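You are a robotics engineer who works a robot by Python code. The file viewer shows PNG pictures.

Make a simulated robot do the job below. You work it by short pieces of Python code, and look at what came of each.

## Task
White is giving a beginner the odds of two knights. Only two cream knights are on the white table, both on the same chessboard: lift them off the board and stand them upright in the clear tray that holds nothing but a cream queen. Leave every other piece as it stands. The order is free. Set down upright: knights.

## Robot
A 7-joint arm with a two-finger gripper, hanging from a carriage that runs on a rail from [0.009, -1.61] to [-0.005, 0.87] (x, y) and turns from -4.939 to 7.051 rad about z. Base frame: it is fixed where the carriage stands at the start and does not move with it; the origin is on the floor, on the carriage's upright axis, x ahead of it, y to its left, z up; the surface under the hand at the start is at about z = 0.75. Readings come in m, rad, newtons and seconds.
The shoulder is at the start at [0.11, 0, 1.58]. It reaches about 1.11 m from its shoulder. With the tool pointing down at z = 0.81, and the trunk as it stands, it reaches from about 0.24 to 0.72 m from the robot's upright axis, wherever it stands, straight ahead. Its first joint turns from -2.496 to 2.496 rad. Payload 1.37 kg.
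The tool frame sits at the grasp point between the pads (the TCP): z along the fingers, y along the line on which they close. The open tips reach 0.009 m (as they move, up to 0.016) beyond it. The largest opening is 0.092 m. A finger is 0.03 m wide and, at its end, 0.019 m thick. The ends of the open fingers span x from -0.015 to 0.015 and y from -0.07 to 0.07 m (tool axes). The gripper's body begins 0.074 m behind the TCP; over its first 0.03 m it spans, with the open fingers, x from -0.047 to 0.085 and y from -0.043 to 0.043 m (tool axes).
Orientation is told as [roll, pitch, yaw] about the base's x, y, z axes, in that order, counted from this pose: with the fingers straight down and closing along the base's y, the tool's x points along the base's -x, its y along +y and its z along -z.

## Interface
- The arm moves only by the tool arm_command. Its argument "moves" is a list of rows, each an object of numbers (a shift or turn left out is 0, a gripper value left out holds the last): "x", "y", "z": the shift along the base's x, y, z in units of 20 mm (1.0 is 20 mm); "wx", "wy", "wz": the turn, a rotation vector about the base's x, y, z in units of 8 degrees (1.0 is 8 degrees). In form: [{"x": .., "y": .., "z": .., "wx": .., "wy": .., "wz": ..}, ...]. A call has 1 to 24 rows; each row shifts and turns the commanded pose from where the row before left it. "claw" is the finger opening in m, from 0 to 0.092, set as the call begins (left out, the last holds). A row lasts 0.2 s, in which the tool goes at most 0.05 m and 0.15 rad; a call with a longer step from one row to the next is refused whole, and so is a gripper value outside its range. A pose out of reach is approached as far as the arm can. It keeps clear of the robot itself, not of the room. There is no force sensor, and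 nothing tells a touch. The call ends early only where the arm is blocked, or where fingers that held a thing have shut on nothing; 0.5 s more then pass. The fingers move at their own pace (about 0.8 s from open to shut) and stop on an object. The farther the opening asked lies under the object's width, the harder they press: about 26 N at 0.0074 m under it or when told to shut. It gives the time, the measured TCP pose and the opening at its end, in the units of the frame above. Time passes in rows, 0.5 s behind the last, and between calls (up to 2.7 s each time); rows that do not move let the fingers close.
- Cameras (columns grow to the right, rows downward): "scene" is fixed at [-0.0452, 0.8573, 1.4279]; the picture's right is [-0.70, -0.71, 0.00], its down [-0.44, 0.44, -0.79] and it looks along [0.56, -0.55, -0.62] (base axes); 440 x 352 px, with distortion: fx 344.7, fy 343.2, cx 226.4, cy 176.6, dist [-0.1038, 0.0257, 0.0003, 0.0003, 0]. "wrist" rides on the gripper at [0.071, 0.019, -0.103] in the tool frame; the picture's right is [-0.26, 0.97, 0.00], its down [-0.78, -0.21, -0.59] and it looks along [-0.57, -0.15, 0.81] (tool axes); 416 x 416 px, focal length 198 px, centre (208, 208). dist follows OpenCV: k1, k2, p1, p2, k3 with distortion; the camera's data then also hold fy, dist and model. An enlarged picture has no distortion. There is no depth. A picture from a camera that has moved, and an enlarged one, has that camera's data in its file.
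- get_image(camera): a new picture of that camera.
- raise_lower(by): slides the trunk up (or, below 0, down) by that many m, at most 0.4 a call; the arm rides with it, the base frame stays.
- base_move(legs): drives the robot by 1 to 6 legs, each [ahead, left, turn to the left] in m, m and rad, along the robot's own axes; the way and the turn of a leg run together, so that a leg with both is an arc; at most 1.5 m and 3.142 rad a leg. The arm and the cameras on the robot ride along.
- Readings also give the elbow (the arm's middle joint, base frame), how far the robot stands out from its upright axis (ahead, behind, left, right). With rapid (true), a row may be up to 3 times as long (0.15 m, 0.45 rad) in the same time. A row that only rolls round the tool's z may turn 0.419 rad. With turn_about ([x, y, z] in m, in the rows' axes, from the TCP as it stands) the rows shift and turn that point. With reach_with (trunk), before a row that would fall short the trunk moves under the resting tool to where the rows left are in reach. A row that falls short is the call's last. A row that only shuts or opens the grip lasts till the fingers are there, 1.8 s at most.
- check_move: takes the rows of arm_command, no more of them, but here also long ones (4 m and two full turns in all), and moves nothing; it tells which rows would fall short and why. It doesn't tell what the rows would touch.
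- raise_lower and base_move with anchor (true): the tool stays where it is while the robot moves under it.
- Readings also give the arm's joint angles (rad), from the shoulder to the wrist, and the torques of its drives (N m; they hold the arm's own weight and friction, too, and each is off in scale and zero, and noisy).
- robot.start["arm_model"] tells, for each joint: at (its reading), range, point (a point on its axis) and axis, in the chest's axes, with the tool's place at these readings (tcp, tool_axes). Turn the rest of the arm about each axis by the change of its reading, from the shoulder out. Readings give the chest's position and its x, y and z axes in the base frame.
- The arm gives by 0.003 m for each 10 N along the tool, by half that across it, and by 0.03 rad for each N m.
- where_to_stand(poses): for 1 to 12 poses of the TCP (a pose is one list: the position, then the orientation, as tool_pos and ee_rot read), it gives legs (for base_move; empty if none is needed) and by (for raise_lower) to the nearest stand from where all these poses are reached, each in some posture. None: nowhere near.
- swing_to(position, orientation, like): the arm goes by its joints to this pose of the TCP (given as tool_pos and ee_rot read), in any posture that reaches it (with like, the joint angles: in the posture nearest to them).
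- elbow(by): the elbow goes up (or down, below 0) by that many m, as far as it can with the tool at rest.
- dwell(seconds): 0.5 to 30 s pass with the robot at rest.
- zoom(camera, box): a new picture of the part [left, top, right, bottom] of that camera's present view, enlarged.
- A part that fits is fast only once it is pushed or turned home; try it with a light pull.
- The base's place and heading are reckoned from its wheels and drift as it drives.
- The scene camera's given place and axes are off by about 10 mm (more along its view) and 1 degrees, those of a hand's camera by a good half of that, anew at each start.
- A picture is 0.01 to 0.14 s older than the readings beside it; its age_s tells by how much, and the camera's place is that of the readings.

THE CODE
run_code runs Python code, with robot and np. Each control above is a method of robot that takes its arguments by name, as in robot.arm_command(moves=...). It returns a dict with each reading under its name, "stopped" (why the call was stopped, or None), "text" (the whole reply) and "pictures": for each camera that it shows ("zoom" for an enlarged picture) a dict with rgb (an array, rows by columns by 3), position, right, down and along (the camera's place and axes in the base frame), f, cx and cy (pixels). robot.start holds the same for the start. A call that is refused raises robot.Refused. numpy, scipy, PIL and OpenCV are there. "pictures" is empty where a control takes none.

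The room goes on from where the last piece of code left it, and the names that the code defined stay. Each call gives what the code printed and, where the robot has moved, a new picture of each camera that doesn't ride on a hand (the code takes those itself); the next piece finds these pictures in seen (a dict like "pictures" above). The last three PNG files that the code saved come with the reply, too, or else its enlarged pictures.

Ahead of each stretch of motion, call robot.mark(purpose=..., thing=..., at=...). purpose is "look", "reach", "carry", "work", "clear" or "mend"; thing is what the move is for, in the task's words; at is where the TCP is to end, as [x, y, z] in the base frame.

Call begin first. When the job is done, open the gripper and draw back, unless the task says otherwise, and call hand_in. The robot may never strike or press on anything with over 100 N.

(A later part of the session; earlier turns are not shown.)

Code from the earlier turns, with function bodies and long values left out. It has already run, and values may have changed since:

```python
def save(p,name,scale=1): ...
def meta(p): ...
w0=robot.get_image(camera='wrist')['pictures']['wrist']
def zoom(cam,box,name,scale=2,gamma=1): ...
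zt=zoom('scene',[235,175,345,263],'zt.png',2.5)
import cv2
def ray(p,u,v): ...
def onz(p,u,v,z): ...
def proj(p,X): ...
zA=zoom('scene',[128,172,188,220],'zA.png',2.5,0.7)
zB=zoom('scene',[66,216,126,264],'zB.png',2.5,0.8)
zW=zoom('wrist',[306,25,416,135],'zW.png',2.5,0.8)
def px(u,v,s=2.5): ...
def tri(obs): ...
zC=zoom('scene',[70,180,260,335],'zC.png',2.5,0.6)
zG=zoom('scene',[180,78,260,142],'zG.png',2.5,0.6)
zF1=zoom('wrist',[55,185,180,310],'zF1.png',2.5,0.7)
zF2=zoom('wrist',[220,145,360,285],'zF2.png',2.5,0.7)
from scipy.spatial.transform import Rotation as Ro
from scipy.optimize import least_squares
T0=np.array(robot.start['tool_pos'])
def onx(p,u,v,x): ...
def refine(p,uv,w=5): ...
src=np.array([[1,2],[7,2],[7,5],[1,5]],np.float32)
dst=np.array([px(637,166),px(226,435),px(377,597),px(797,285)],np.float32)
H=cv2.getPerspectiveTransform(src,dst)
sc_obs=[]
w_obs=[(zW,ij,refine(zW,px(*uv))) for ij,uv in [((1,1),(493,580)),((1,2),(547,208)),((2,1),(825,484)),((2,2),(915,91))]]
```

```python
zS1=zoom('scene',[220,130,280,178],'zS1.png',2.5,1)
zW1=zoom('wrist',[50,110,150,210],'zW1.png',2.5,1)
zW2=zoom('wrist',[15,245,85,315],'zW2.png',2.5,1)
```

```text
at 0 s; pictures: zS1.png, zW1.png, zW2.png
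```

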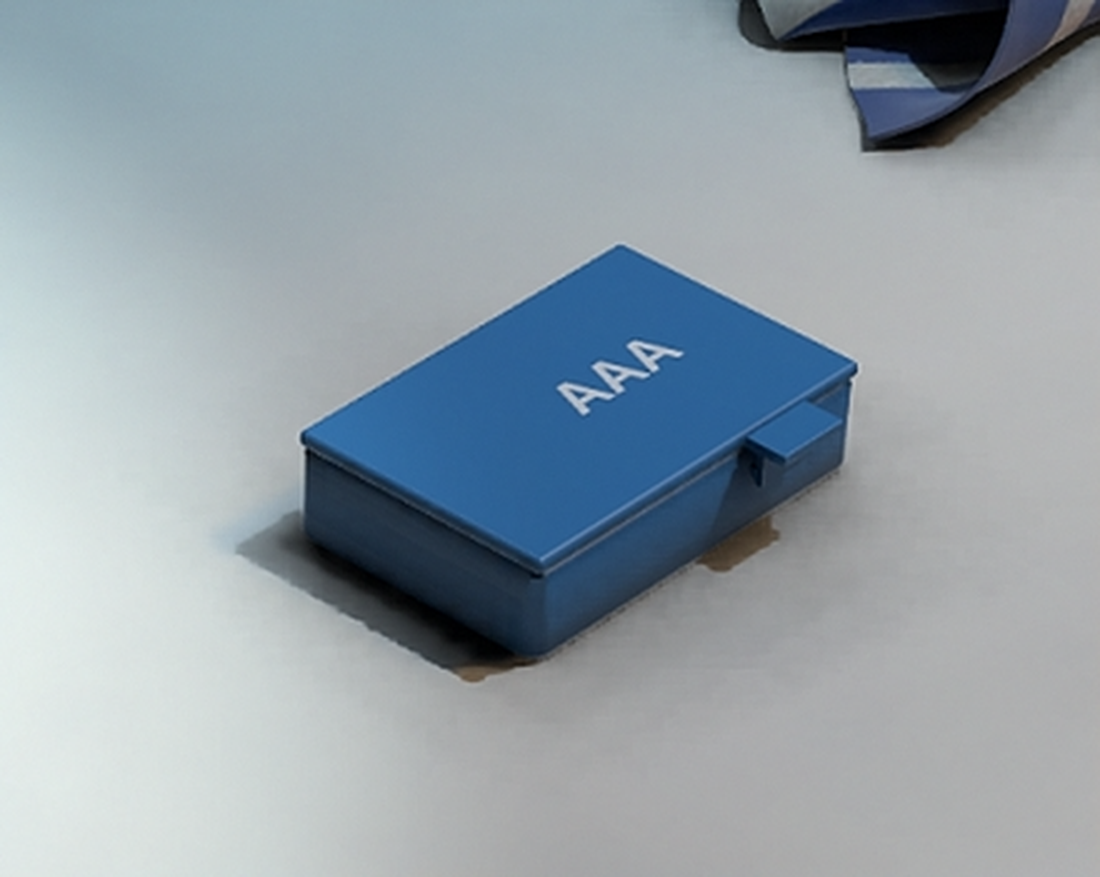

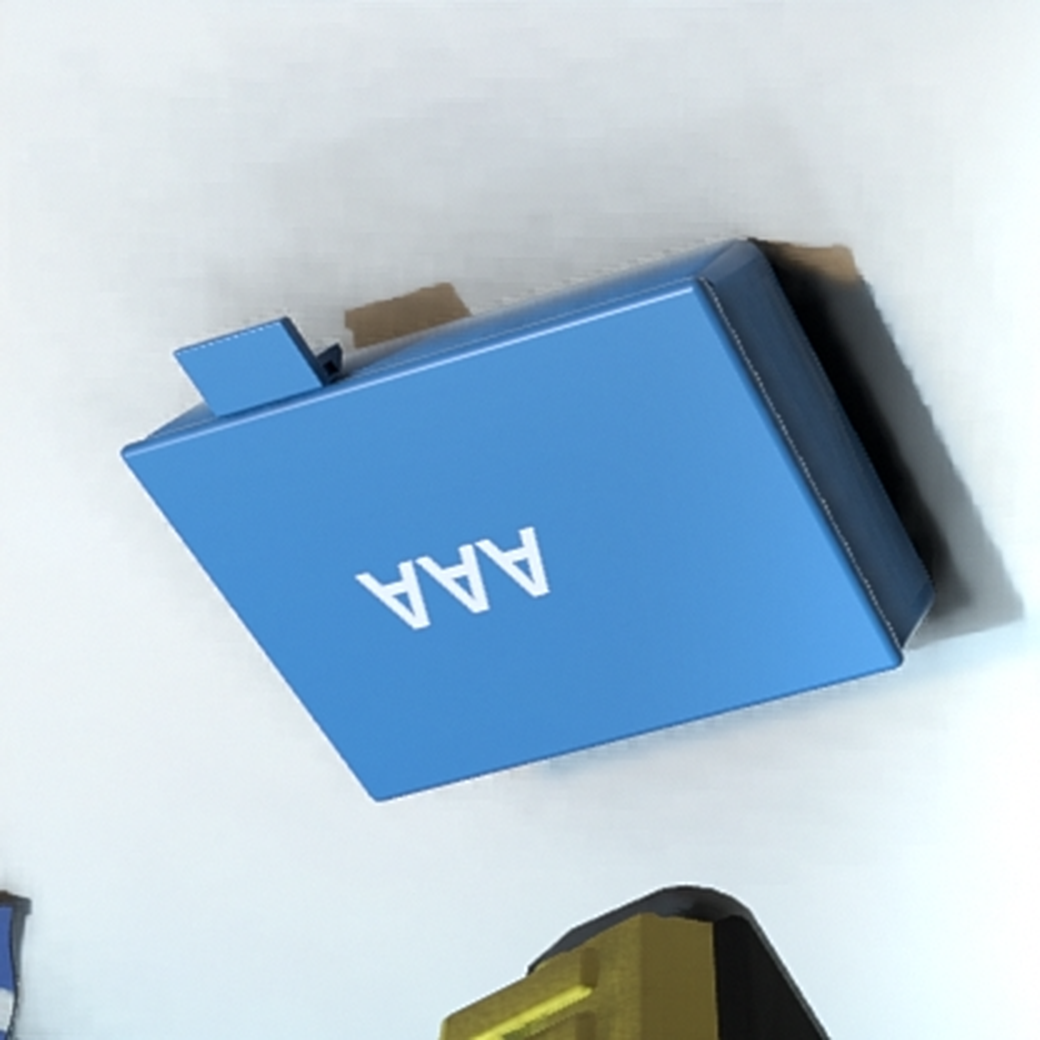

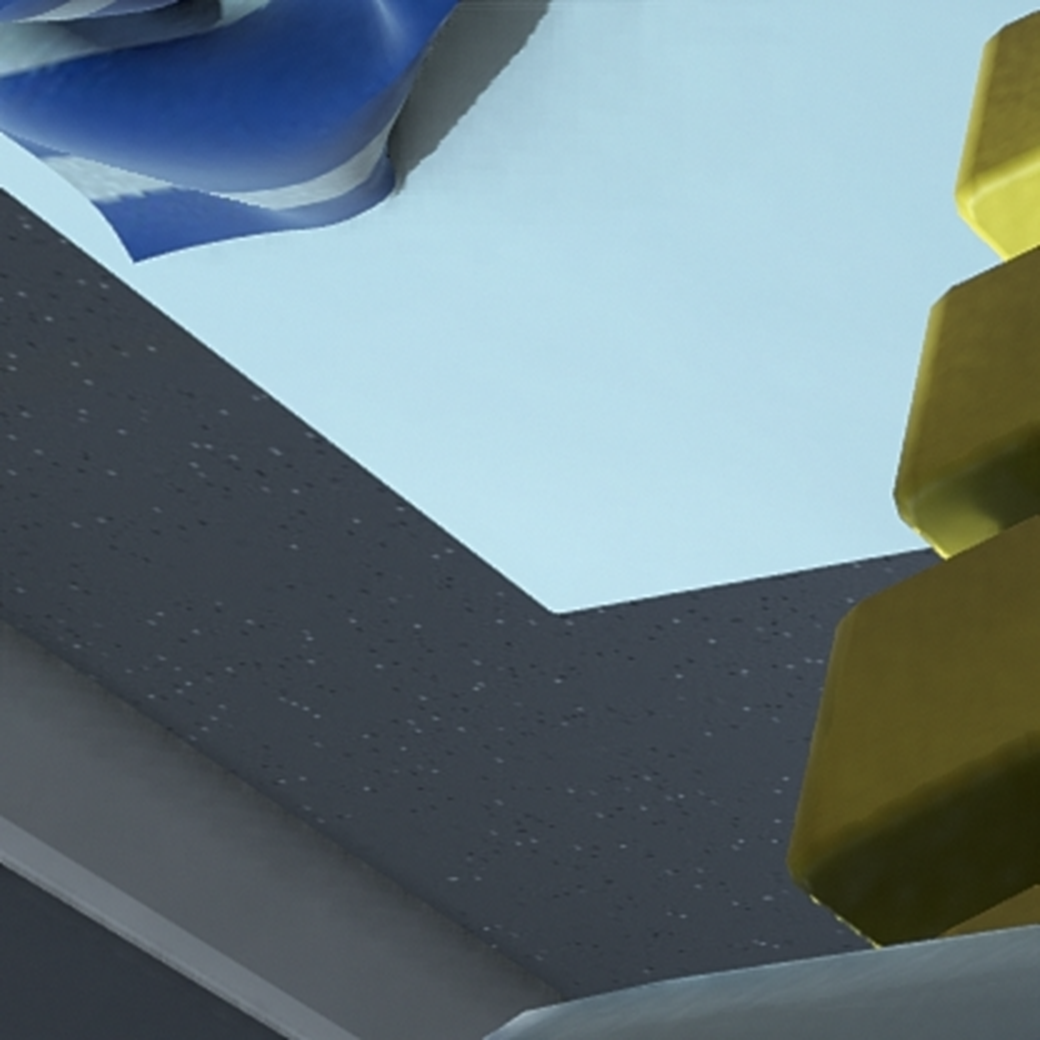

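```python
R0=np.diag([-1.,1,-1])
def toolR(rpy): return Ro.from_euler('xyz',rpy).as_matrix()@R0
def camR(p):
    M=np.c_[p['right'],p['down'],p['along']]; U,_,V=np.linalg.svd(M); return U@V
RM=R0.T@camR(w0); PM=np.array([0.071,0.019,-0.103])
poses={0:(T0.copy(),toolR([0,0,0]))}
for z in (zW,zW1,zW2,zF1,zF2,w0): z['pose']=0
def corr(p,P):
    q=dict(p)
    if 'pose' in p:
        t,R=poses[p['pose']]; d=P.get('pose%d'%p['pose'],np.zeros(6))
        t=t+d[:3]; R=Ro.from_rotvec(d[3:]).as_matrix()@R
        pos=t+R@(PM+P['w'][:3]); Rc=R@Ro.from_rotvec(P['w'][3:]).as_matrix()@RM
    else:
        pos=p['position']+P['s'][:3]; Rc=Ro.from_rotvec(P['s'][3:]).as_matrix()@camR(p)
    q.update(position=pos,right=Rc[:,0],down=Rc[:,1],along=Rc[:,2]); return q
def tpose(k,P):
    t,R=poses[k]; d=P.get('pose%d'%k,np.zeros(6)); return t+d[:3],Ro.from_rotvec(d[3:]).as_matrix()@R
def bpt(P,i,j,h=0):
    x,y,z,a,s=P['b']; c,sn=np.cos(a),np.sin(a); u,v=-j*s,i*s
    return np.array([x+c*u-sn*v,y+sn*u+c*v,z+h])
grid=sc_obs+w_obs
free={'bx1':[(zS1,px(621,244)),(zW1,px(376,800))],'bx2':[(zS1,px(857,364)),(zW1,px(123,456))],
'bx3':[(zS1,px(541,560)),(zW1,px(692,289))],'bx4':[(zS1,px(302,433)),(zW1,px(896,665))],
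'tab':[(zS1,px(841,420)),(zW1,px(174,355))],
'tc':[(zG,px(1004,316)),(zW2,px(555,615))],
'earA1':[(zA,px(546,353)),(zW,px(912,752))],'earA2':[(zA,px(521,377)),(zW,px(970,723))],
'pa':[(zA,px(922,463)),(zW,px(481,448))],'pb':[(zA,px(706,583)),(zW,px(864,357))]}
# finger rib corners: name -> list of (pic, uv, sx, sy, pose)
fing={}
for n,(r,l) in enumerate([((708,82),(314,192)),((706,137),(304,246)),((722,192),(274,305)),((722,292),(258,404)),((740,408),(222,520)),((742,556),(192,665)),((765,735),(138,845))]):
    fing['f%d'%n]=[(zF2,px(*r),1,1,0),(zF1,px(*l),1,-1,0)]
fing['f0']+=[(zG,px(240,727),-1,1,0),(zG,px(333,781),1,1,0)]
fing['f2']+=[(zG,px(256,644),-1,1,0),(zG,px(353,698),1,1,0)]
fing['f4']+=[(zG,px(283,532),-1,1,0),(zG,px(379,584),1,1,0)]
fing['f6']+=[(zG,px(309,418),-1,1,0),(zG,px(412,470),1,1,0)]
P={'s':np.zeros(6),'w':np.zeros(6),'b':np.array([0.61,0.426,0.766,0,0.04]),'pose0':np.zeros(6)}
def fit(P,verbose=True):
    for k,o in free.items():
        if k not in P: P[k]=tri([(corr(p,P),uv) for p,uv in o])[0]
    for k,o in fing.items():
        if k not in P: P[k]=np.array([0.015,0.04,0.])
    for k in poses: P.setdefault('pose%d'%k,np.zeros(6))
    keys=list(P); sz=np.cumsum([0]+[len(P[k]) for k in keys])
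    un=lambda x:{k:x[sz[n]:sz[n+1]] for n,k in enumerate(keys)}
    def res(x,det=False):
        Q=un(x); cache={}
        def C(p):
            if id(p) not in cache: cache[id(p)]=corr(p,Q)
            return cache[id(p)]
        r={}
        r['prior']=np.r_[Q['s'][:3]/0.008,Q['s'][3:]/0.012,Q['w'][:3]/0.004,Q['w'][3:]/0.008]
        r['poses']=np.concatenate([np.r_[Q['pose%d'%k][:3]/0.0005,Q['pose%d'%k][3:]/0.002] for k in poses])
        r['grid']=np.concatenate([(proj(C(p),bpt(Q,*ij))[0]-uv)/0.4 for p,ij,uv in grid])
        r['free']=np.concatenate([(proj(C(p),Q[k])[0]-uv)/1.0 for k,o in free.items() for p,uv in o])
        f=[]
        for k,o in fing.items():
            f.append([(Q[k][0]-0.0148)/0.0005])
            for p,uv,sx,sy,n in o:
                t,R=tpose(n,Q); f.append((proj(C(p),t+R@(Q[k]*[sx,sy,1]))[0]-uv)/2.0)
        r['fing']=np.concatenate(f)
        r['tz']=np.array([(Q['tc'][2]-0.75)/0.004])
        return r if det else np.concatenate(list(r.values()))
    s=least_squares(res,np.concatenate([P[k] for k in keys]),x_scale=0.001,loss='soft_l1',f_scale=2)
    Q=un(s.x); sd=un(np.sqrt(np.diag(np.linalg.inv(s.jac.T@s.jac))))
    if verbose:
        print({k:round(float(np.sqrt(np.mean(v**2))),2) for k,v in res(s.x,True).items()})
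        for k in keys: print(k,Q[k],sd[k])
    return Q
P=fit(P)
```

```text
{'prior': 0.67, 'poses': 0.26, 'grid': 0.7, 'free': 0.28, 'fing': 0.29, 'tz': 0.07}
s [ 0.0022  0.0026  0.0056 -0.0037  0.0034 -0.0097] [0.0053 0.0051 0.0047 0.0013 0.0016 0.0031]
w [-0.0014  0.0034  0.001  -0.0046 -0.0075 -0.0109] [0.0007 0.0004 0.0034 0.0021 0.0028 0.0023]
b [0.6095 0.4272 0.7736 0.0171 0.0389] [0.001  0.0014 0.0041 0.0031 0.0003]
pose0 [-0.     -0.     -0.      0.001  -0.0006  0.0004] [0.0005 0.0005 0.0005 0.0018 0.002  0.002 ]
bx1 [0.6097 0.0569 0.774 ] [0.0014 0.0024 0.0042]
bx2 [0.5517 0.0552 0.7726] [0.0011 0.0022 0.0041]
bx3 [0.5511 0.1459 0.773 ] [0.0009 0.0014 0.0041]
bx4 [0.6096 0.1468 0.773 ] [0.0012 0.0015 0.0042]
tab [0.541  0.0727 0.7735] [0.001  0.002  0.0041]
tc [ 0.8685 -0.2399  0.7497] [0.0057 0.0078 0.0036]
earA1 [0.5879 0.4849 0.8221] [0.001  0.0018 0.0039]
earA2 [0.5865 0.4906 0.8217] [0.001  0.0019 0.0039]
pa [0.5493 0.4458 0.7994] [0.0009 0.0015 0.004 ]
pb [0.551  0.4858 0.7995] [0.001  0.0018 0.004 ]
f0 [0.0143 0.0693 0.0021] [0.0004 0.0007 0.0035]
f1 [ 0.0146  0.0655 -0.0063] [0.0004 0.0009 0.0036]
f2 [ 0.0148  0.0634 -0.0141] [0.0003 0.0007 0.0035]
f3 [ 0.0147  0.0587 -0.0251] [0.0004 0.0008 0.0035]
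f4 [ 0.0147  0.055  -0.0359] [0.0003 0.0007 0.0034]
f5 [ 0.0148  0.0502 -0.0471] [0.0004 0.0007 0.0034]
f6 [ 0.0149  0.0464 -0.058 ] [0.0003 0.0006 0.0034]
at 0 s; pictures: none, as the robot has not moved
```

```python
def report(P):
    A,B,W=corr(zA,P),corr(zB,P),corr(zW,P); zb=P['b'][2]
    def circ(p,pts,h):
        X=np.array([onz(p,*px(*uv),zb+h) for uv in pts])[:,:2]
        s=least_squares(lambda c:np.linalg.norm(X-c[:2],axis=1)-c[2],[*X.mean(0),0.013]); return s.x
    print('square b1',bpt(P,1.5,.5),'g1',bpt(P,6.5,.5))
    print('knA base scene',circ(A,[(474,618),(500,641),(545,651),(590,643),(625,620),(641,590)],0.001))
    print('knA base wrist',circ(W,[(720,583),(660,597),(600,642),(562,700),(549,750),(565,795),(600,810)],0.002))
    print('knB base scene',circ(B,[(490,505),(520,532),(570,543),(620,532),(645,517),(685,445)],0.001))
    print('bishopA',circ(A,[(297,735),(325,762),(370,771),(420,760),(455,732)],0.001))
    print('bishopB',circ(B,[(745,330),(770,358),(820,371),(870,361),(895,345)],0.001))
    print('rookA',circ(A,[(697,470),(725,498),(775,508),(825,496),(855,468),(863,445)],0.001),circ(W,[(345,690),(280,710),(225,770),(204,835),(222,888),(280,909)],0.002))
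    print('rookB',circ(B,[(260,640),(290,671),(340,682),(390,672),(459,585)],0.001))
    print('rookA top',tri([(A,px(757,262)),(W,px(470,858))]))
    print('nose A right(-y)',tri([(A,px(626,448)),(W,px(765,654))]))
    print('nose A left(+y)',tri([(A,px(582,487)),(W,px(880,597))]))
    print('chest',tri([(A,px(612,487)),(W,px(645,675))]))
    T=corr(zt,P)
    for n,uv,h in [('rim',(482,92),.762),('rim',(1036,408),.762),('rim',(609,806),.762),('rim',(39,394),.762),('kn2',(420,286),.753),('kn1',(522,350),.753),('queen',(780,425),.753)]: print(n,onz(T,*px(*uv),h))
    return A,B,W,T
A,B,W,T=report(P)
def height_over(p,uv,xy):
    o,d=ray(p,*px(*uv)); t=((np.array(xy)-o[:2])@d[:2])/(d[:2]@d[:2]); return o+t*d,t/p['f']/2.5
```

```text
square b1 [0.589  0.4852 0.7736] g1 [0.5857 0.6797 0.7736]
knA base scene [0.5889 0.4888 0.013 ]
knA base wrist [0.5903 0.4887 0.0135]
knB base scene [0.5838 0.6822 0.0134]
bishopA [0.5862 0.5234 0.0128]
bishopB [0.5873 0.6398 0.0136]
rookA [0.5905 0.444  0.0132] [0.5915 0.4446 0.0138]
rookB [0.5835 0.7171 0.0132]
rookA top (array([0.5906, 0.4435, 0.8137]), [0.0001, 0.0001])
nose A right(-y) (array([0.5786, 0.479 , 0.8049]), [0.0001, 0.0001])
nose A left(+y) (array([0.5753, 0.4896, 0.8058]), [0.0, 0.0])
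chest (array([0.5839, 0.4772, 0.7907]), [0.0024, 0.0024])
rim [0.4025 0.1531 0.762 ]
rim [0.2063 0.155  0.762 ]
rim [0.2094 0.3557 0.762 ]
rim [0.4093 0.35   0.762 ]
kn2 [0.3662 0.2297 0.753 ]
kn1 [0.3282 0.2304 0.753 ]
queen [0.2577 0.2033 0.753 ]
at 0 s; pictures: none, as the robot has not moved
```

```python
ps=[[0.584,0.682,0.82,0,0,0],[0.584,0.682,0.92,0,0,0],[0.59,0.489,0.82,0,0,0.26],[0.59,0.489,0.92,0,0,0.26],[0.366,0.23,0.80,0,0,0],[0.328,0.23,0.80,0,0,0],[0.328,0.23,0.9,0,0,0]]
print(robot.where_to_stand(poses=ps)['text'])
zb=P['b'][2]
for n,uv,h in [('ear-y',(541,235),0.0483),('ear+y',(514,261),0.0483),('nose-y',(641,324),0.0317),('nose+y',(592,378),0.0317),('rook top',(293,415),0.040)]: print(n,onz(B,*px(*uv),zb+h))
for n,uv in [('bish head',(352,530)),('ball',(341,476)),('collar',(361,583))]: print(n,height_over(A,uv,[0.5862,0.5234]))
for n,uv in [('bish head',(789,135)),('ball',(772,78)),('collar',(803,180))]: print(n,height_over(B,uv,[0.5873,0.6398]))
print('king',height_over(corr(zC,P),(313,140),bpt(P,4.5,.5)[:2]))
print('queen in tray',height_over(T,(811,268),[0.2577,0.2033]))
```

```text
legs: [[-0.0028, 0.5298, 0.0]]
by: -0.1
ear-y [0.5822 0.6784 0.8219]
ear+y [0.5803 0.6835 0.8219]
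nose-y [0.5738 0.672  0.8053]
nose+y [0.5695 0.6818 0.8053]
rook top [0.5841 0.7162 0.8136]
bish head (array([0.5859, 0.5228, 0.8116]), np.float64(0.00015242909629656058))
ball (array([0.586 , 0.523 , 0.8224]), np.float64(0.00015129784791029517))
collar (array([0.586 , 0.5229, 0.801 ]), np.float64(0.00015355940783036572))
bish head (array([0.5874, 0.64  , 0.8096]), np.float64(0.00015363781438487855))
ball (array([0.5874, 0.64  , 0.8212]), np.float64(0.0001523112673825707))
collar (array([0.5873, 0.6399, 0.8003]), np.float64(0.00015471463665911057))
king (array([0.5869, 0.6015, 0.8464]), np.float64(0.00048366953830002705))
queen in tray (array([0.2589, 0.2039, 0.813 ]), np.float64(0.00028360896166936304))
at 0 s; pictures: scene
```

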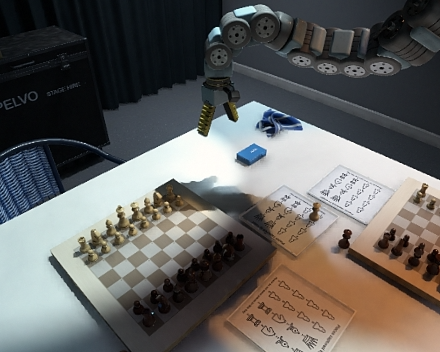

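```python
def rowsfor(start,R,wps):
    rows=[];p=np.array(start,float)
    for q,rpy in wps:
        R2=toolR(rpy); w=Ro.from_matrix(R2@R.T).as_rotvec()/np.radians(8); d=(np.array(q)-p)/0.02
        rows.append(dict(zip(['x','y','z','wx','wy','wz'],map(float,np.r_[d,w])))); p=np.array(q,float);R=R2
    return rows
for D in (0.41,0.48):
    wps=[([0.573,0.678-D,0.87],[0,0,0.37]),([0.573,0.678-D,0.815],[0,0,0.37]),([0.573,0.678-D,0.91],[0,0,0.37]),([0.32,0.226-D,0.91],[0,0,0.2]),([0.32,0.226-D,0.795],[0,0,0.2]),([0.32,0.226-D,0.89],[0,0,0.2]),([0.578,0.485-D,0.88],[0,0,0.26]),([0.578,0.485-D,0.815],[0,0,0.26]),([0.578,0.485-D,0.89],[0,0,0.26]),([0.36,0.226-D,0.88],[0,0,0.2]),([0.36,0.226-D,0.795],[0,0,0.2])]
    print(D,robot.check_move(moves=rowsfor(T0,R0,wps))['text'])
```

```text
0.41 would fall short: row 4 (row 4: joint 3, 4 at its end (1 is at the shoulder); short by 0.094 m and 0.035 rad; another posture of the arm reaches the last pose; with reach_with the robot looks for a place from which the rows are in reach)
0.48 every row is in reach
at 0 s; pictures: scene
```

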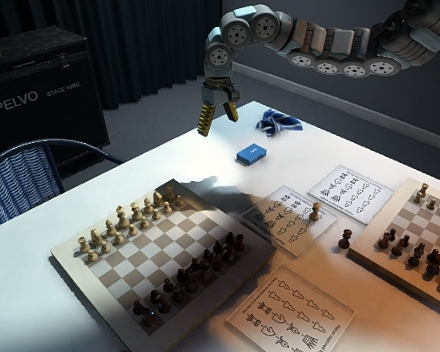

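```python
for D in (0.41,0.44,0.46,0.48,0.50):
  for ht in (0.85,0.88):
    wps=[([0.573,0.678-D,0.87],[0,0,0.37]),([0.573,0.678-D,0.815],[0,0,0.37]),([0.573,0.678-D,0.915],[0,0,0.37]),([0.42,0.42-D,0.915],[0,0,0.3]),([0.315,0.226-D,ht],[0,0,0.2]),([0.315,0.226-D,0.795],[0,0,0.2]),([0.315,0.226-D,ht],[0,0,0.2]),([0.578,0.485-D,0.88],[0,0,0.26]),([0.578,0.485-D,0.815],[0,0,0.26]),([0.578,0.485-D,0.89],[0,0,0.26]),([0.36,0.226-D,ht],[0,0,0.2]),([0.36,0.226-D,0.795],[0,0,0.2])]
    print(D,ht,robot.check_move(moves=rowsfor(T0,R0,wps))['text'])
```

```text
0.41 0.85 every row is in reach
0.41 0.88 every row is in reach
0.44 0.85 every row is in reach
0.44 0.88 every row is in reach
0.46 0.85 every row is in reach
0.46 0.88 every row is in reach
0.48 0.85 every row is in reach
0.48 0.88 every row is in reach
0.5 0.85 every row is in reach
0.5 0.88 every row is in reach
at 0 s; pictures: scene
```

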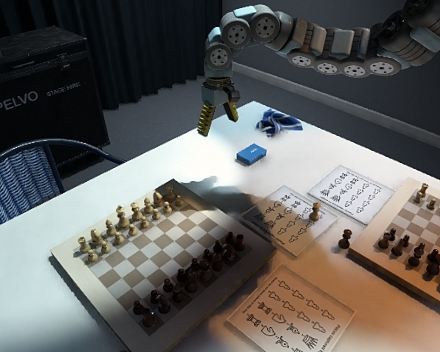

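```python
robot.mark(purpose='reach',thing='cream knight (king side)',at=[0.573,0.678,0.818])
r=robot.base_move(legs=[[0,0.44,0]])
print(r['text'])
def snap(r):
    k=max(poses)+1; poses[k]=(np.array(r['tool_pos']),toolR(r['ee_rot'])); return k
g=robot.get_image(camera='wrist'); w1=g['pictures']['wrist']; print(meta(w1)); print(g['text'])
k1=snap(r); w1['pose']=k1
save(w1,'w1.png',2.5)
```

```text
time: 2.8
tool_pos: [0.5684, 0.7081, 0.9558]
ee_rot: [0.0, 0.0, -0.002]
grip_width: 0.0916
joint angles: [-0.894, 0.154, 0.422, 0.386, 0.833, -0.672, 0.867]
joint torques: [-0.96, 14.08, 6.69, 2.37, 0.26, 0.03, 0.14]
elbow: [0.4215, 0.5354, 1.1829]
trunk travel left (down, up): [-0.412, 0.169]
robot x, y, heading: [-0.0058, 0.4437, -0.003]
stands out: [0.637, 0.14, 0.34, 0.109]
chest position: [-0.0023, 0.441, 1.494]
chest axes: [[1.0, -0.003, 0.0], [0.003, 1.0, 0.0], [0.0, 0.0, 1.0]]
{'position': array([0.4966, 0.7294, 1.0584]), 'right': array([ 0.2649,  0.9642, -0.0006]), 'down': array([ 0.778 , -0.2133,  0.5908]), 'along': array([ 0.5696, -0.157 , -0.8067]), 'f': 197.9, 'cx': 208.0, 'cy': 208.0, 'age_s': 0.042}
taken
at 3 s; pictures: scene, w1.png
```

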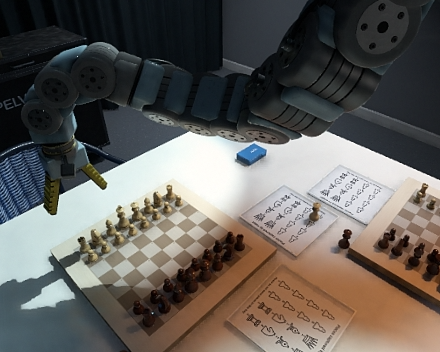

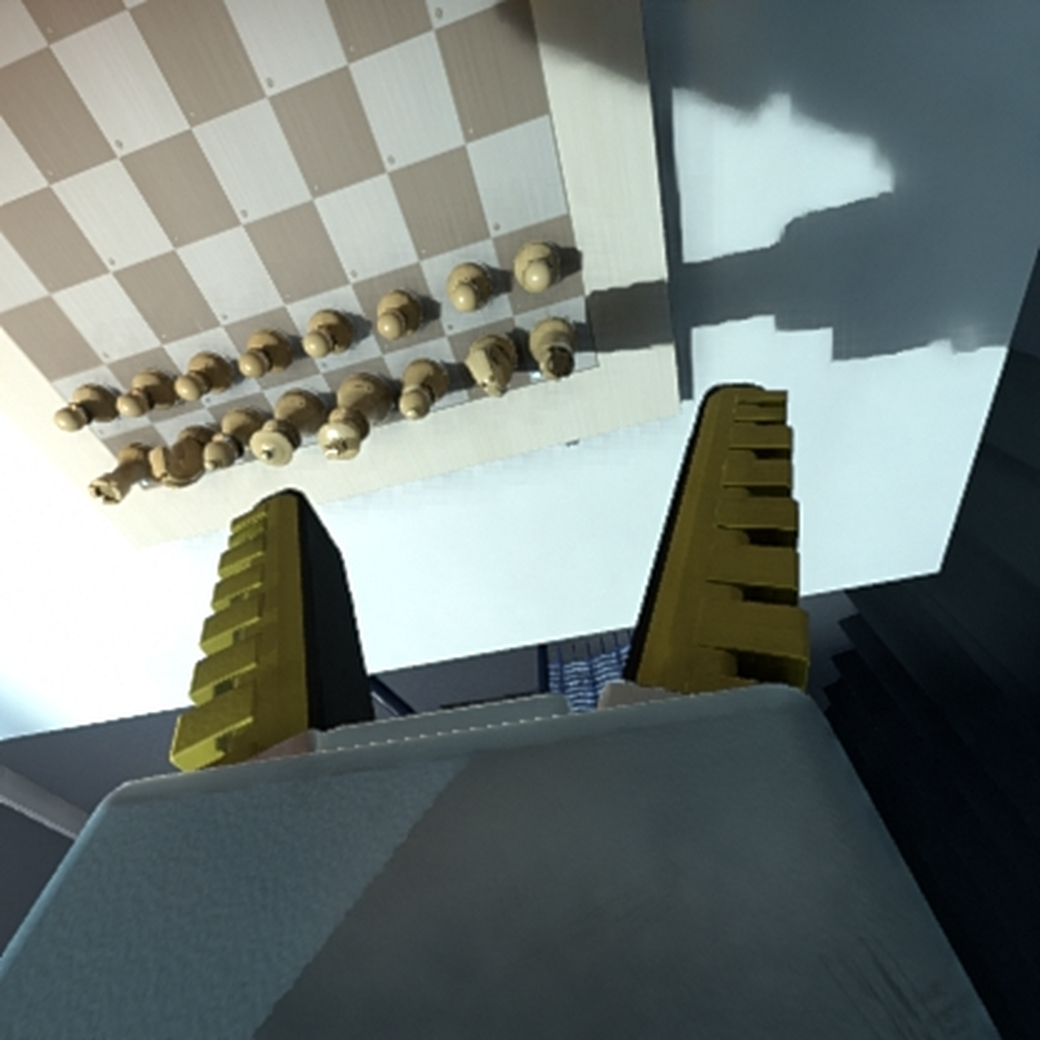

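```python
def wzoom(box,k,name=None,scale=2.5,gamma=1):
    z=zoom('wrist',[int(round(b)) for b in box],name or '/tmp/x.jpg',scale,gamma); z['pose']=k; return z
def addgrid(p,ijs,tol=4,w=5):
    q=corr(p,P); n=[]; h,wd=p['rgb'].shape[:2]; g=cv2.GaussianBlur(cv2.cvtColor(p['rgb'],cv2.COLOR_RGB2GRAY).astype(np.float32),(0,0),1)
    for ij in ijs:
        u=proj(q,bpt(P,*ij))[0]
        if not(12<u[0]<wd-12 and 12<u[1]<h-12): continue
        c=refine(p,refine(p,u,w+3),w)
        if np.linalg.norm(c-u)>tol: continue
        v=[]
        for a,b in((1,1),(1,-1),(-1,-1),(-1,1)):
            e=proj(q,bpt(P,ij[0]+.05*a,ij[1]+.05*b))[0]-u+c
            v.append(float(cv2.getRectSubPix(g,(1,1),(float(e[0]),float(e[1])))[0,0]))
        con=abs(v[0]+v[2]-v[1]-v[3])/2
        if con>6 and abs(v[0]-v[2])<.7*con and abs(v[1]-v[3])<.7*con: grid.append((p,ij,c)); n.append((ij,np.round(c-u,1).tolist()))
    return n
IJ=[(i,j) for i in range(1,8) for j in range(2,6)]
za=wzoom([0,0,150,150],k1); zb_=wzoom([100,0,240,140],k1)
print(addgrid(za,IJ,10)); print(addgrid(zb_,IJ,10))
zWB=wzoom([155,95,235,175],k1,'zWB.png',2.5,0.8)
zWA=wzoom([30,145,105,220],k1,'zWA.png',2.5,0.8)
zG1=zoom('scene',[30,145,125,221],'zG1.png',2.5,0.6)
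```

```text
[]
[]
at 3 s; pictures: zWB.png, zWA.png, zG1.png
```

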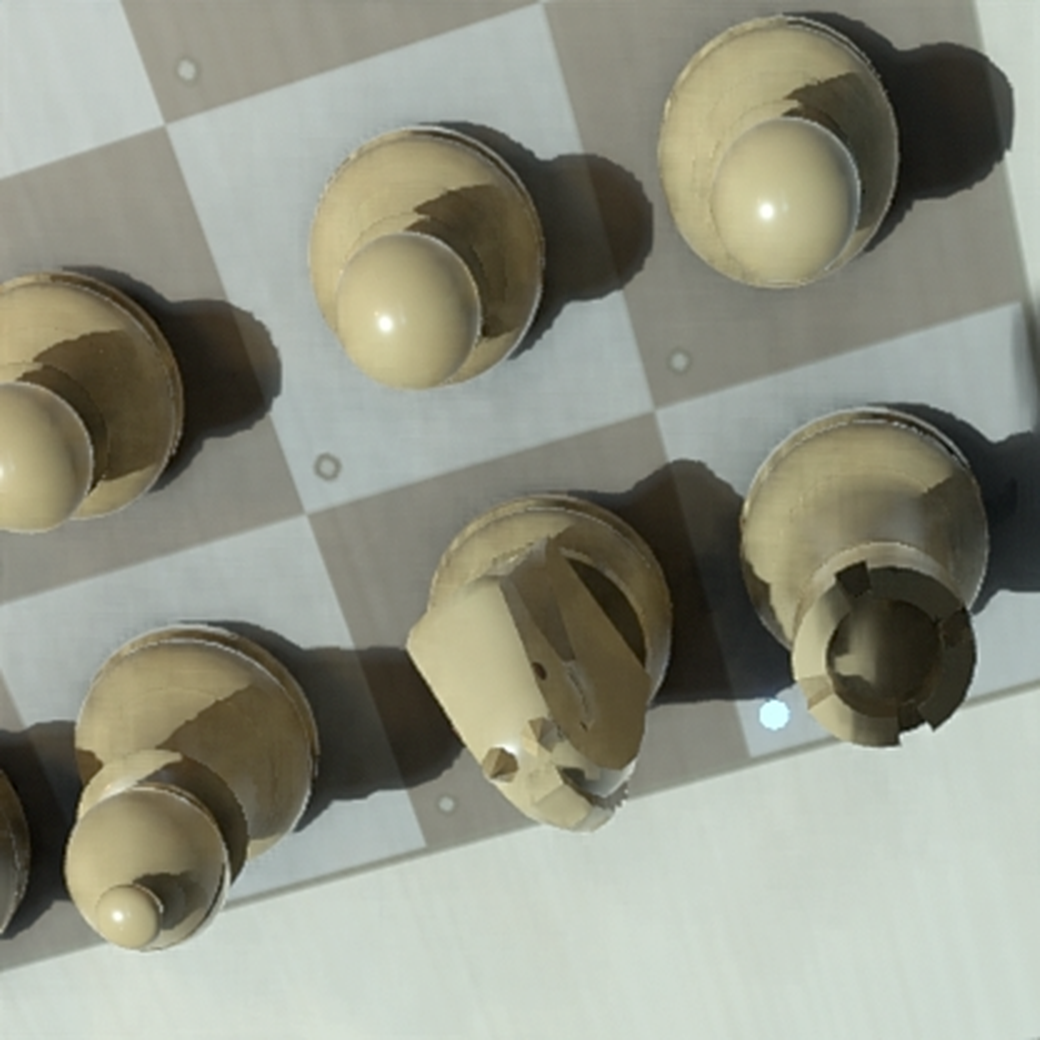

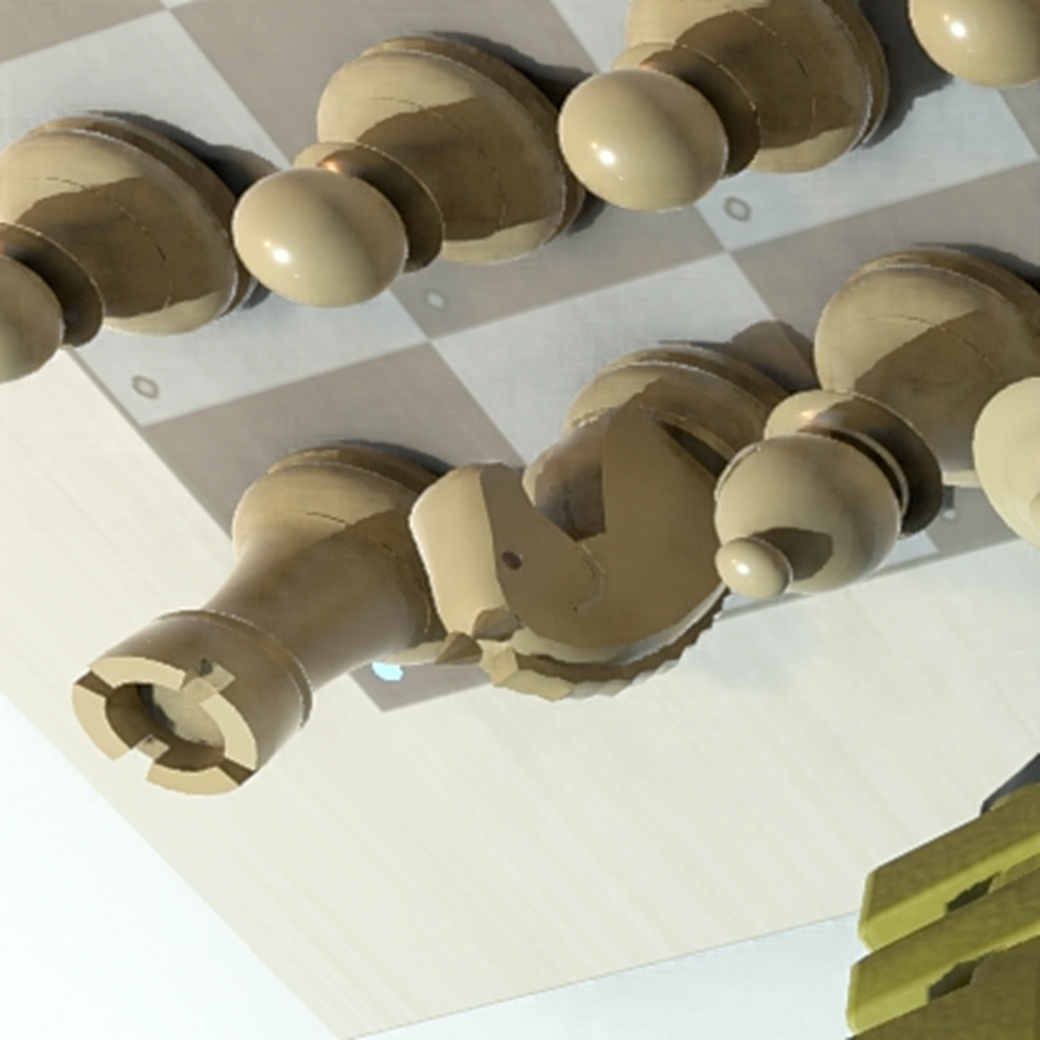

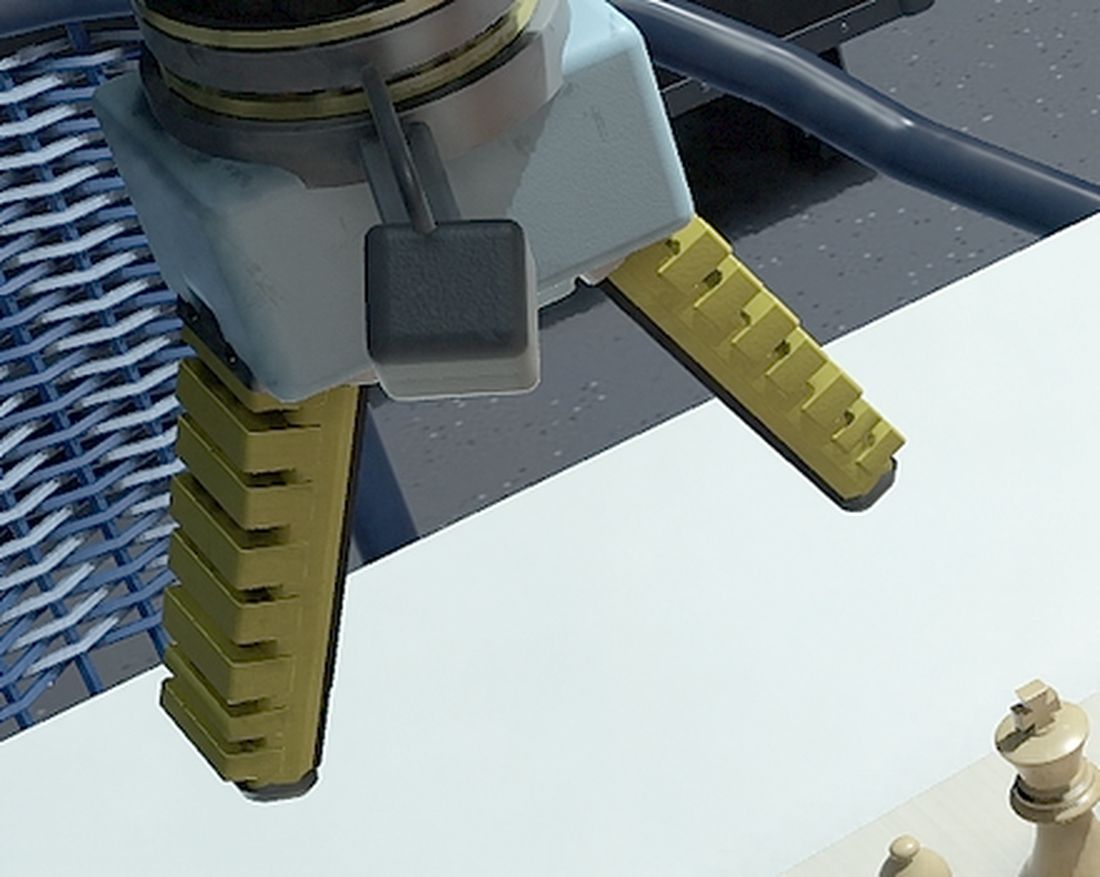

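```python
man=[(zWB,(6,1),(305,513)),(zWB,(7,1),(654,410)),(zWB,(6,2),(164,124)),(zWA,(1,1),(428,341)),(zWA,(2,1),(728,252))]
for p,ij,uv in man:
    print(ij,onz(corr(p,P),*px(*uv),P['b'][2])-bpt(P,*ij), proj(corr(p,P),bpt(P,*ij))[0]-px(*uv))
t,R=poses[1]
print(proj(corr(zG1,P),t+R@(P['f0']*[1,-1,1]))*2.5,proj(corr(zG1,P),t+R@(P['f0']*[1,1,1]))*2.5,proj(corr(zG1,P),t+R@(P['f0']*[-1,1,1]))*2.5)
```

```text
(6, 1) [0.0015 0.0112 0.    ] [-40.9074   5.4144]
(7, 1) [0.0015 0.0114 0.    ] [-43.0432   5.6601]
(6, 2) [0.0013 0.0111 0.    ] [-43.9329   6.9246]
(1, 1) [0.0018 0.0108 0.    ] [-37.2866   3.3302]
(2, 1) [0.0018 0.0109 0.    ] [-38.5523   3.5561]
[[854.9866 461.1364]] [[153.428  809.3125]] [[ 89.8756 730.5511]]
at 3 s; pictures: none, as the robot has not moved
```

```python
import inspect
def fit(P,verbose=True,show=None):
    for k in poses: P.setdefault('pose%d'%k,np.zeros(6))
    for k,o in free.items():
        if k not in P: P[k]=tri([(corr(p,P),uv) for p,uv in o])[0]
    for k,o in fing.items():
        if k not in P: P[k]=np.array([0.015,0.03,0.])
    keys=list(P); sz=np.cumsum([0]+[len(P[k]) for k in keys])
    un=lambda x:{k:x[sz[n]:sz[n+1]] for n,k in enumerate(keys)}
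    def res(x,det=False):
        Q=un(x); cache={}
        def C(p):
            if id(p) not in cache: cache[id(p)]=corr(p,Q)
            return cache[id(p)]
        r={}
        r['prior']=np.r_[(Q['s'][:3]-Q['pose0'][:3])/0.008,Q['s'][3:]/0.012,Q['w'][:3]/0.004,Q['w'][3:]/0.008]
        r['poses']=np.concatenate([Q['pose%d'%k]/(np.array([.02,.02,.0005,.001,.001,.01]) if k==0 else np.array([.0005]*3+[.001]*3)) for k in poses])
        r['grid']=np.concatenate([(proj(C(p),bpt(Q,*ij))[0]-uv)/0.4 for p,ij,uv in grid])
        r['free']=np.concatenate([(proj(C(p),Q[k])[0]-uv)/1.0 for k,o in free.items() for p,uv in o])
        f=[]
        for k,o in fing.items():
            f.append([(Q[k][0]-0.0148)/0.0005])
            for p,uv,sx,sy,n in o:
                t,R=tpose(n,Q); f.append((proj(C(p),t+R@(Q[k]*[sx,sy,1]))[0]-uv)/2.0)
        r['fing']=np.concatenate(f)
        r['tz']=np.array([(Q['tc'][2]-0.75)/0.004])
        return r if det else np.concatenate(list(r.values()))
    s=least_squares(res,np.concatenate([P[k] for k in keys]),x_scale=0.001,loss='soft_l1',f_scale=2,max_nfev=40)
    Q=un(s.x); sd=un(np.sqrt(np.diag(np.linalg.inv(s.jac.T@s.jac))))
    if verbose:
        print({k:round(float(np.sqrt(np.mean(v**2))),2) for k,v in res(s.x,True).items()})
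        for k in keys:
            if show is None or any(k.startswith(a) for a in show): print(k,Q[k],sd[k])
    return Q
for k in P:
    if k in('s','b','pose0') or k in free: P[k]=P[k].copy(); P[k][:2]+=[0.0015,0.011]
for p,ij,uv in man: grid.append((p,ij,refine(p,px(*uv))))
print(addgrid(za,IJ,6)); print(addgrid(zb_,IJ,6))
fing['f0']+=[(zG1,px(905,442),1,-1,1),(zG1,px(225,778),1,1,1),(zG1,px(160,700),-1,1,1)]
fing['f2']+=[(zG1,px(230,702),1,1,1)]
fing['f4']+=[(zG1,px(239,590),1,1,1)]
fing['f6']+=[(zG1,px(247,472),1,1,1)]
free['pb'].append((zWA,px(320,237))); free['earA2'].append((zWA,px(462,638)))
free['pg']=[(zB,px(698,497)),(zWB,px(408,311))]; free['ph']=[(zB,px(453,647)),(zWB,px(785,202))]
free['ballB']=[(zB,px(772,78)),(zWB,px(128,916))]; free['ballA']=[(zA,px(341,476)),(zWA,px(753,568))]
free['rookB']=[(zB,px(289,424)),(zWB,px(884,655))]
free['eyeB']=[(zB,px(535,327)),(zWB,px(540,671))]; free['eyeA+']=[(zA,px(536,436)),(zWA,px(511,560))]
P=fit(P)
```

```text
[((1, 2), [-0.1, 0.0]), ((1, 3), [-0.1, 0.2]), ((2, 2), [-0.5, -0.1]), ((2, 3), [-0.4, -0.0]), ((2, 4), [-0.4, 0.1]), ((3, 2), [-0.4, -0.2]), ((3, 3), [-0.5, -0.1]), ((3, 4), [-0.6, -0.1]), ((3, 5), [-1.1, -0.8]), ((4, 2), [-0.1, -0.2]), ((4, 3), [-0.2, -0.4]), ((4, 4), [-0.3, -0.6]), ((5, 2), [-0.0, -0.4]), ((5, 3), [-0.1, -0.6]), ((5, 4), [-0.3, -0.8]), ((6, 4), [-0.3, -1.0])]
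[((4, 2), [0.1, -0.3]), ((5, 2), [0.1, -0.4]), ((5, 3), [-0.1, -0.6]), ((5, 4), [-0.2, -0.7]), ((6, 2), [0.1, -0.6]), ((6, 3), [-0.0, -0.9]), ((6, 4), [-0.2, -1.0]), ((7, 2), [0.4, -0.8]), ((7, 3), [0.2, -1.2]), ((7, 4), [0.0, -1.6])]
{'prior': 0.66, 'poses': 0.28, 'grid': 0.63, 'free': 0.29, 'fing': 0.33, 'tz': 0.0}
s [ 0.0026  0.0134  0.0064 -0.0037  0.0035 -0.0088] [0.0049 0.0021 0.0046 0.001  0.0014 0.0022]
w [-0.0019  0.0033  0.0015 -0.0041 -0.007  -0.0103] [0.0006 0.0003 0.0034 0.001  0.0014 0.0018]
b [0.6114 0.4377 0.7731 0.0179 0.039 ] [0.001  0.0022 0.004  0.0021 0.0003]
pose0 [ 0.0016  0.011   0.0003  0.0002 -0.0002  0.0013] [0.0011 0.0034 0.0004 0.0009 0.0009 0.0016]
bx1 [0.6117 0.0673 0.7738] [0.0019 0.0052 0.0042]
bx2 [0.5536 0.0655 0.7723] [0.0016 0.0052 0.0041]
bx3 [0.5529 0.1564 0.7728] [0.0014 0.0044 0.0041]
bx4 [0.6115 0.1574 0.7729] [0.0016 0.0044 0.0042]
tab [0.5429 0.0829 0.7732] [0.0016 0.005  0.0041]
tc [ 0.8704 -0.2291  0.75  ] [0.006  0.0087 0.0036]
earA1 [0.5898 0.4955 0.8216] [0.0009 0.0018 0.0039]
earA2 [0.588  0.5009 0.8216] [0.0008 0.0017 0.0039]
pa [0.5511 0.4564 0.7991] [0.0009 0.0021 0.0039]
pb [0.5529 0.4965 0.799 ] [0.0008 0.0018 0.0039]
f0 [0.0144 0.0686 0.0017] [0.0003 0.0006 0.0035]
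f1 [ 0.0146  0.065  -0.0066] [0.0004 0.0009 0.0036]
f2 [ 0.0148  0.0629 -0.0142] [0.0003 0.0006 0.0035]
f3 [ 0.0148  0.0582 -0.0252] [0.0004 0.0007 0.0035]
f4 [ 0.0147  0.0545 -0.036 ] [0.0003 0.0006 0.0034]
f5 [ 0.0148  0.0498 -0.0471] [0.0004 0.0006 0.0034]
f6 [ 0.0149  0.046  -0.058 ] [0.0003 0.0005 0.0034]
pose1 [-0.     -0.     -0.0003 -0.0001  0.0001  0.0001] [0.0005 0.0005 0.0004 0.0009 0.0009 0.001 ]
pg [0.5471 0.6918 0.7988] [0.0007 0.0006 0.004 ]
ph [0.5471 0.7281 0.7985] [0.0007 0.0006 0.004 ]
ballB [0.5886 0.6511 0.8214] [0.0009 0.0008 0.0039]
ballA [0.5885 0.5333 0.8212] [0.0009 0.0016 0.0039]
rookB [0.5855 0.7282 0.8123] [0.0008 0.0006 0.004 ]
eyeB [0.5788 0.6957 0.8116] [0.0008 0.0006 0.004 ]
eyeA+ [0.585  0.5021 0.8117] [0.0009 0.0018 0.0039]
at 3 s; pictures: none, as the robot has not moved
```

```python
KO=[('A','chest',1,zA,(566,582)),('A','chest',1,zWA,(640,393)),('A','chest',-1,zW,(645,675)),
('A','throat',1,zA,(525,478)),('A','throat',1,zWA,(605,532)),('A','throat',-1,zW,(756,745)),
('A','eye',1,zA,(536,436)),('A','eye',1,zWA,(511,560)),('A','eye',-1,zW,(824,725)),
('A','nose',1,zA,(581,489)),('A','nose',1,zWA,(481,468)),('A','nose',-1,zW,(763,656)),('A','nose',-1,zA,(627,448)),('A','nose',1,zW,(882,597)),
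('A','ear',-1,zA,(546,353)),('A','ear',1,zA,(521,377)),('A','ear',-1,zW,(912,752)),('A','ear',1,zW,(970,723)),('A','ear',1,zWA,(462,638)),
('B','chest',1,zB,(586,474)),('B','chest',1,zWB,(550,538)),('B','throat',1,zB,(527,367)),('B','throat',1,zWB,(575,657)),
('B','eye',1,zB,(535,327)),('B','eye',1,zWB,(540,671)),('B','nose',1,zB,(591,380)),('B','nose',1,zWB,(497,578)),('B','nose',-1,zB,(642,324)),('B','nose',-1,zWB,(408,645)),
('B','ear',-1,zB,(541,235)),('B','ear',1,zB,(514,261)),('B','ear',-1,zWB,(493,779))]
zb=P['b'][2]
def circ(p,pts,h):
    X=np.array([onz(corr(p,P),*px(*uv),P['b'][2]+h) for uv in pts])[:,:2]
    return least_squares(lambda c:np.linalg.norm(X-c[:2],axis=1)-c[2],[*X.mean(0),0.013]).x
cA=[circ(zA,[(474,618),(500,641),(545,651),(590,643),(625,620),(641,590)],0.001),circ(zW,[(720,583),(660,597),(600,642),(562,700),(549,750),(565,795),(600,810)],0.002)]
cB=[circ(zB,[(490,505),(520,532),(570,543),(620,532),(645,517),(685,445)],0.001),circ(zWB,[(432,580),(470,520),(545,493),(620,515),(665,580),(672,640),(655,695)],0.002)]
print(cA,cB)
names=['chest','throat','eye','nose','ear']
def kpt(K,q,s=1):
    c,sn=np.cos(K[2]),np.sin(K[2]); return np.array([K[0]+c*q[0]-sn*s*q[1],K[1]+sn*q[0]+c*s*q[1],P['b'][2]+q[2]])
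def kfit():
    def kres(x):
        K={'A':x[:3],'B':x[3:6]}; S=dict(zip(names,x[6:].reshape(-1,3)))
        r=[proj(corr(p,P),kpt(K[k],S[n],s))[0]-px(*uv) for k,n,s,p,uv in KO]
        r+=[(x[:2]-np.mean(cA,0)[:2])/0.0007,(x[3:5]-np.mean(cB,0)[:2])/0.0007]
        return np.concatenate(r)
    s=least_squares(kres,np.r_[0.591,0.499,0.26,0.585,0.693,0.37,np.tile([0,0.005,0.03],5)],x_scale=0.001,loss='soft_l1')
    print('rms',np.sqrt(np.mean(s.fun**2)),s.x[:6]); print(dict(zip(names,s.x[6:].reshape(-1,3))))
    return s.x[:3],s.x[3:6],dict(zip(names,s.x[6:].reshape(-1,3)))
KA,KB,KS=kfit()
def toK(K,X):
    c,sn=np.cos(K[2]),np.sin(K[2]); d=np.array(X)-[K[0],K[1],P['b'][2]]; return np.array([c*d[0]+sn*d[1],-sn*d[0]+c*d[1],d[2]])
def onplane(p,uv,X0,n):
    o,d=ray(corr(p,P),*px(*uv)); return o+d*((X0-o)@n)/(d@n)
a,b,c=[kpt(KA,KS[n]) for n in('chest','throat','nose')]
n=np.cross(kpt(KA,KS['chest'])-kpt(KA,KS['nose']),[np.cos(KA[2]),np.sin(KA[2]),0])
for uv in [(481,468),(515,466),(530,500),(580,540),(490,520),(505,610),(530,632),(580,650),(640,645),(690,618),(722,588)]: print(uv,toK(KA,onplane(zWA,uv,a,n))*1000)
print('rook B top',circ(zWB,[(792,655),(820,590),(880,565),(950,590),(976,655),(935,730),(880,746),(820,720)],0.0392))
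for k in('ballA','pb'): print(k,toK(KA,P[k])*1000)
for k in('ballB','pg','ph','rookB'): print(k,toK(KB,P[k])*1000)
t,R=tpose(1,P)
for xx in (0.0148,0.012):
  for uv in [(905,442),(893,458),(897,470),(890,490),(868,509),(848,511),(838,503),(600,287)]: print(xx,uv,R.T@(onplane(zG1,uv,t+R@[xx,0,0],R[:,0])-t)*1000)
```

```text
[array([0.5908, 0.4995, 0.0131]), array([0.5921, 0.4993, 0.0135])] [array([0.5855, 0.6932, 0.0134]), array([0.5857, 0.6933, 0.0137])]
rms 0.926431329480592 [0.5916 0.4991 0.3009 0.5856 0.6933 0.3836]
{'chest': array([-0.0091,  0.0077,  0.0123]), 'throat': array([-0.0018,  0.0059,  0.0287]), 'eye': array([-0.0054,  0.0049,  0.0386]), 'nose': array([-0.0135,  0.0056,  0.032 ]), 'ear': array([-0.0028,  0.0028,  0.0485])}
(481, 468) [-13.4078   5.6119  32.2906]
(515, 466) [-11.6121   5.9168  29.3071]
(530, 500) [-8.3892  5.7043 31.3865]
(580, 540) [-2.6408  5.7267 31.1671]
(490, 520) [-9.3373  5.1771 36.547 ]
(505, 610) [-2.4093  4.4288 43.871 ]
(530, 632) [ 0.547   4.4138 44.018 ]
(580, 650) [ 4.8193  4.6361 41.8417]
(640, 645) [ 8.3114  5.1772 36.5456]
(690, 618) [ 9.767   5.8812 29.6554]
(722, 588) [ 9.8436  6.4821 23.7741]
rook B top [0.5857 0.7282 0.0088]
ballA [ 7.2493 33.5819 48.1147]
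pb [-37.7315   8.9375  25.9216]
ballB [-13.0117 -40.2128  48.3479]
pg [-36.2584  13.0439  25.7694]
ph [-22.6552  46.7099  25.4614]
rookB [13.0229 32.4454 39.2383]
0.0148 (905, 442) [ 14.8    -68.2065   1.3209]
0.0148 (893, 458) [ 14.8   -64.986   3.622]
0.0148 (897, 470) [ 14.8    -65.1205   6.8422]
0.0148 (890, 490) [ 14.8    -62.6554  10.6512]
0.0148 (868, 509) [ 14.8    -57.3111  12.482 ]
0.0148 (848, 511) [ 14.8    -53.3285  10.62  ]
0.0148 (838, 503) [ 14.8    -51.8529   7.635 ]
0.0148 (600, 287) [ 14.8    -21.0094 -62.7887]
0.012 (905, 442) [ 12.     -69.2843   3.5742]
0.012 (893, 458) [ 12.     -66.0487   5.8861]
0.012 (897, 470) [ 12.     -66.1838   9.1213]
0.012 (890, 490) [ 12.     -63.707   12.9482]
0.012 (868, 509) [ 12.     -58.3377  14.7876]
0.012 (848, 511) [ 12.     -54.3364  12.9168]
0.012 (838, 503) [ 12.     -52.8539   9.9178]
0.012 (600, 287) [ 12.     -21.8657 -60.8364]
at 3 s; pictures: none, as the robot has not moved
```

```python
cur=r
cmdp=np.array(r['tool_pos']); cmdR=toolR(r['ee_rot'])
def mkrows(pts,Rs):
    rows=[];p=cmdp.copy();R=cmdR
    for q,R2 in zip(pts,Rs):
        w=Ro.from_matrix(R2@R.T).as_rotvec()/np.radians(8); d=(q-p)/0.02
        rows.append(dict(zip(['x','y','z','wx','wy','wz'],map(float,np.r_[d,w])))); p=q;R=R2
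    return rows
def prof(n):
    v=np.minimum(np.minimum(np.arange(n)+1,np.arange(n)[::-1]+.8)/2.2,1); return np.cumsum(v)/v.sum()
def line(q,rpy,n):
    s=prof(n); w=Ro.from_matrix(toolR(rpy)@cmdR.T).as_rotvec()
    return [cmdp+(np.array(q)-cmdp)*a for a in s],[Ro.from_rotvec(w*a).as_matrix()@cmdR for a in s]
def go(pts,Rs,claw=None):
    global cmdp,cmdR,cur
    kw={} if claw is None else {'claw':claw}
    cur=robot.arm_command(moves=mkrows(pts,Rs),**kw)
    cmdp,cmdR=np.array(pts[-1]),Rs[-1]
    print('stopped',cur['stopped'],'cmd',cmdp,'pos',cur['tool_pos'],'rot',cur['ee_rot'],'grip',cur['grip_width'],'q',cur['joint angles'],'elbow',cur['elbow'],'chest',cur['chest position'])
    return cur
hB=kpt(KB,[-0.0125,0,0.085])
robot.mark(purpose='reach',thing='cream knight (king side)',at=kpt(KB,[-0.0125,0,0.048]).tolist())
go(*line(hB,[0,0,KB[2]],6),claw=0.018)
k2=snap(cur)
w2=robot.get_image(camera='wrist')['pictures']['wrist']; w2['pose']=k2; save(w2,'w2.png',2.5); print(meta(w2))
zH=wzoom([130,90,290,250],k2,'zH.png',2.5,0.7)
zS2=zoom('scene',[56,196,136,260],'zS2.png',2.5,0.7)
```

```text
stopped None cmd [0.574  0.6886 0.8581] pos [0.574, 0.6884, 0.8591] rot [-0.006, 0.0, 0.382] grip 0.0192 q [-1.107, 0.124, 0.469, 0.279, 0.85, -0.553, 0.358] elbow [0.4084, 0.5395, 1.1484] chest [-0.0023, 0.4414, 1.4941]
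{'position': array([0.5006, 0.6819, 0.9617]), 'right': array([-0.1165,  0.9932, -0.0061]), 'down': array([0.8023, 0.0977, 0.589 ]), 'along': array([ 0.5855,  0.0637, -0.8082]), 'f': 197.9, 'cx': 208.0, 'cy': 208.0, 'age_s': 0.041, 'pose': 2}
at 4 s; pictures: scene, w2.png, zH.png, zS2.png
```

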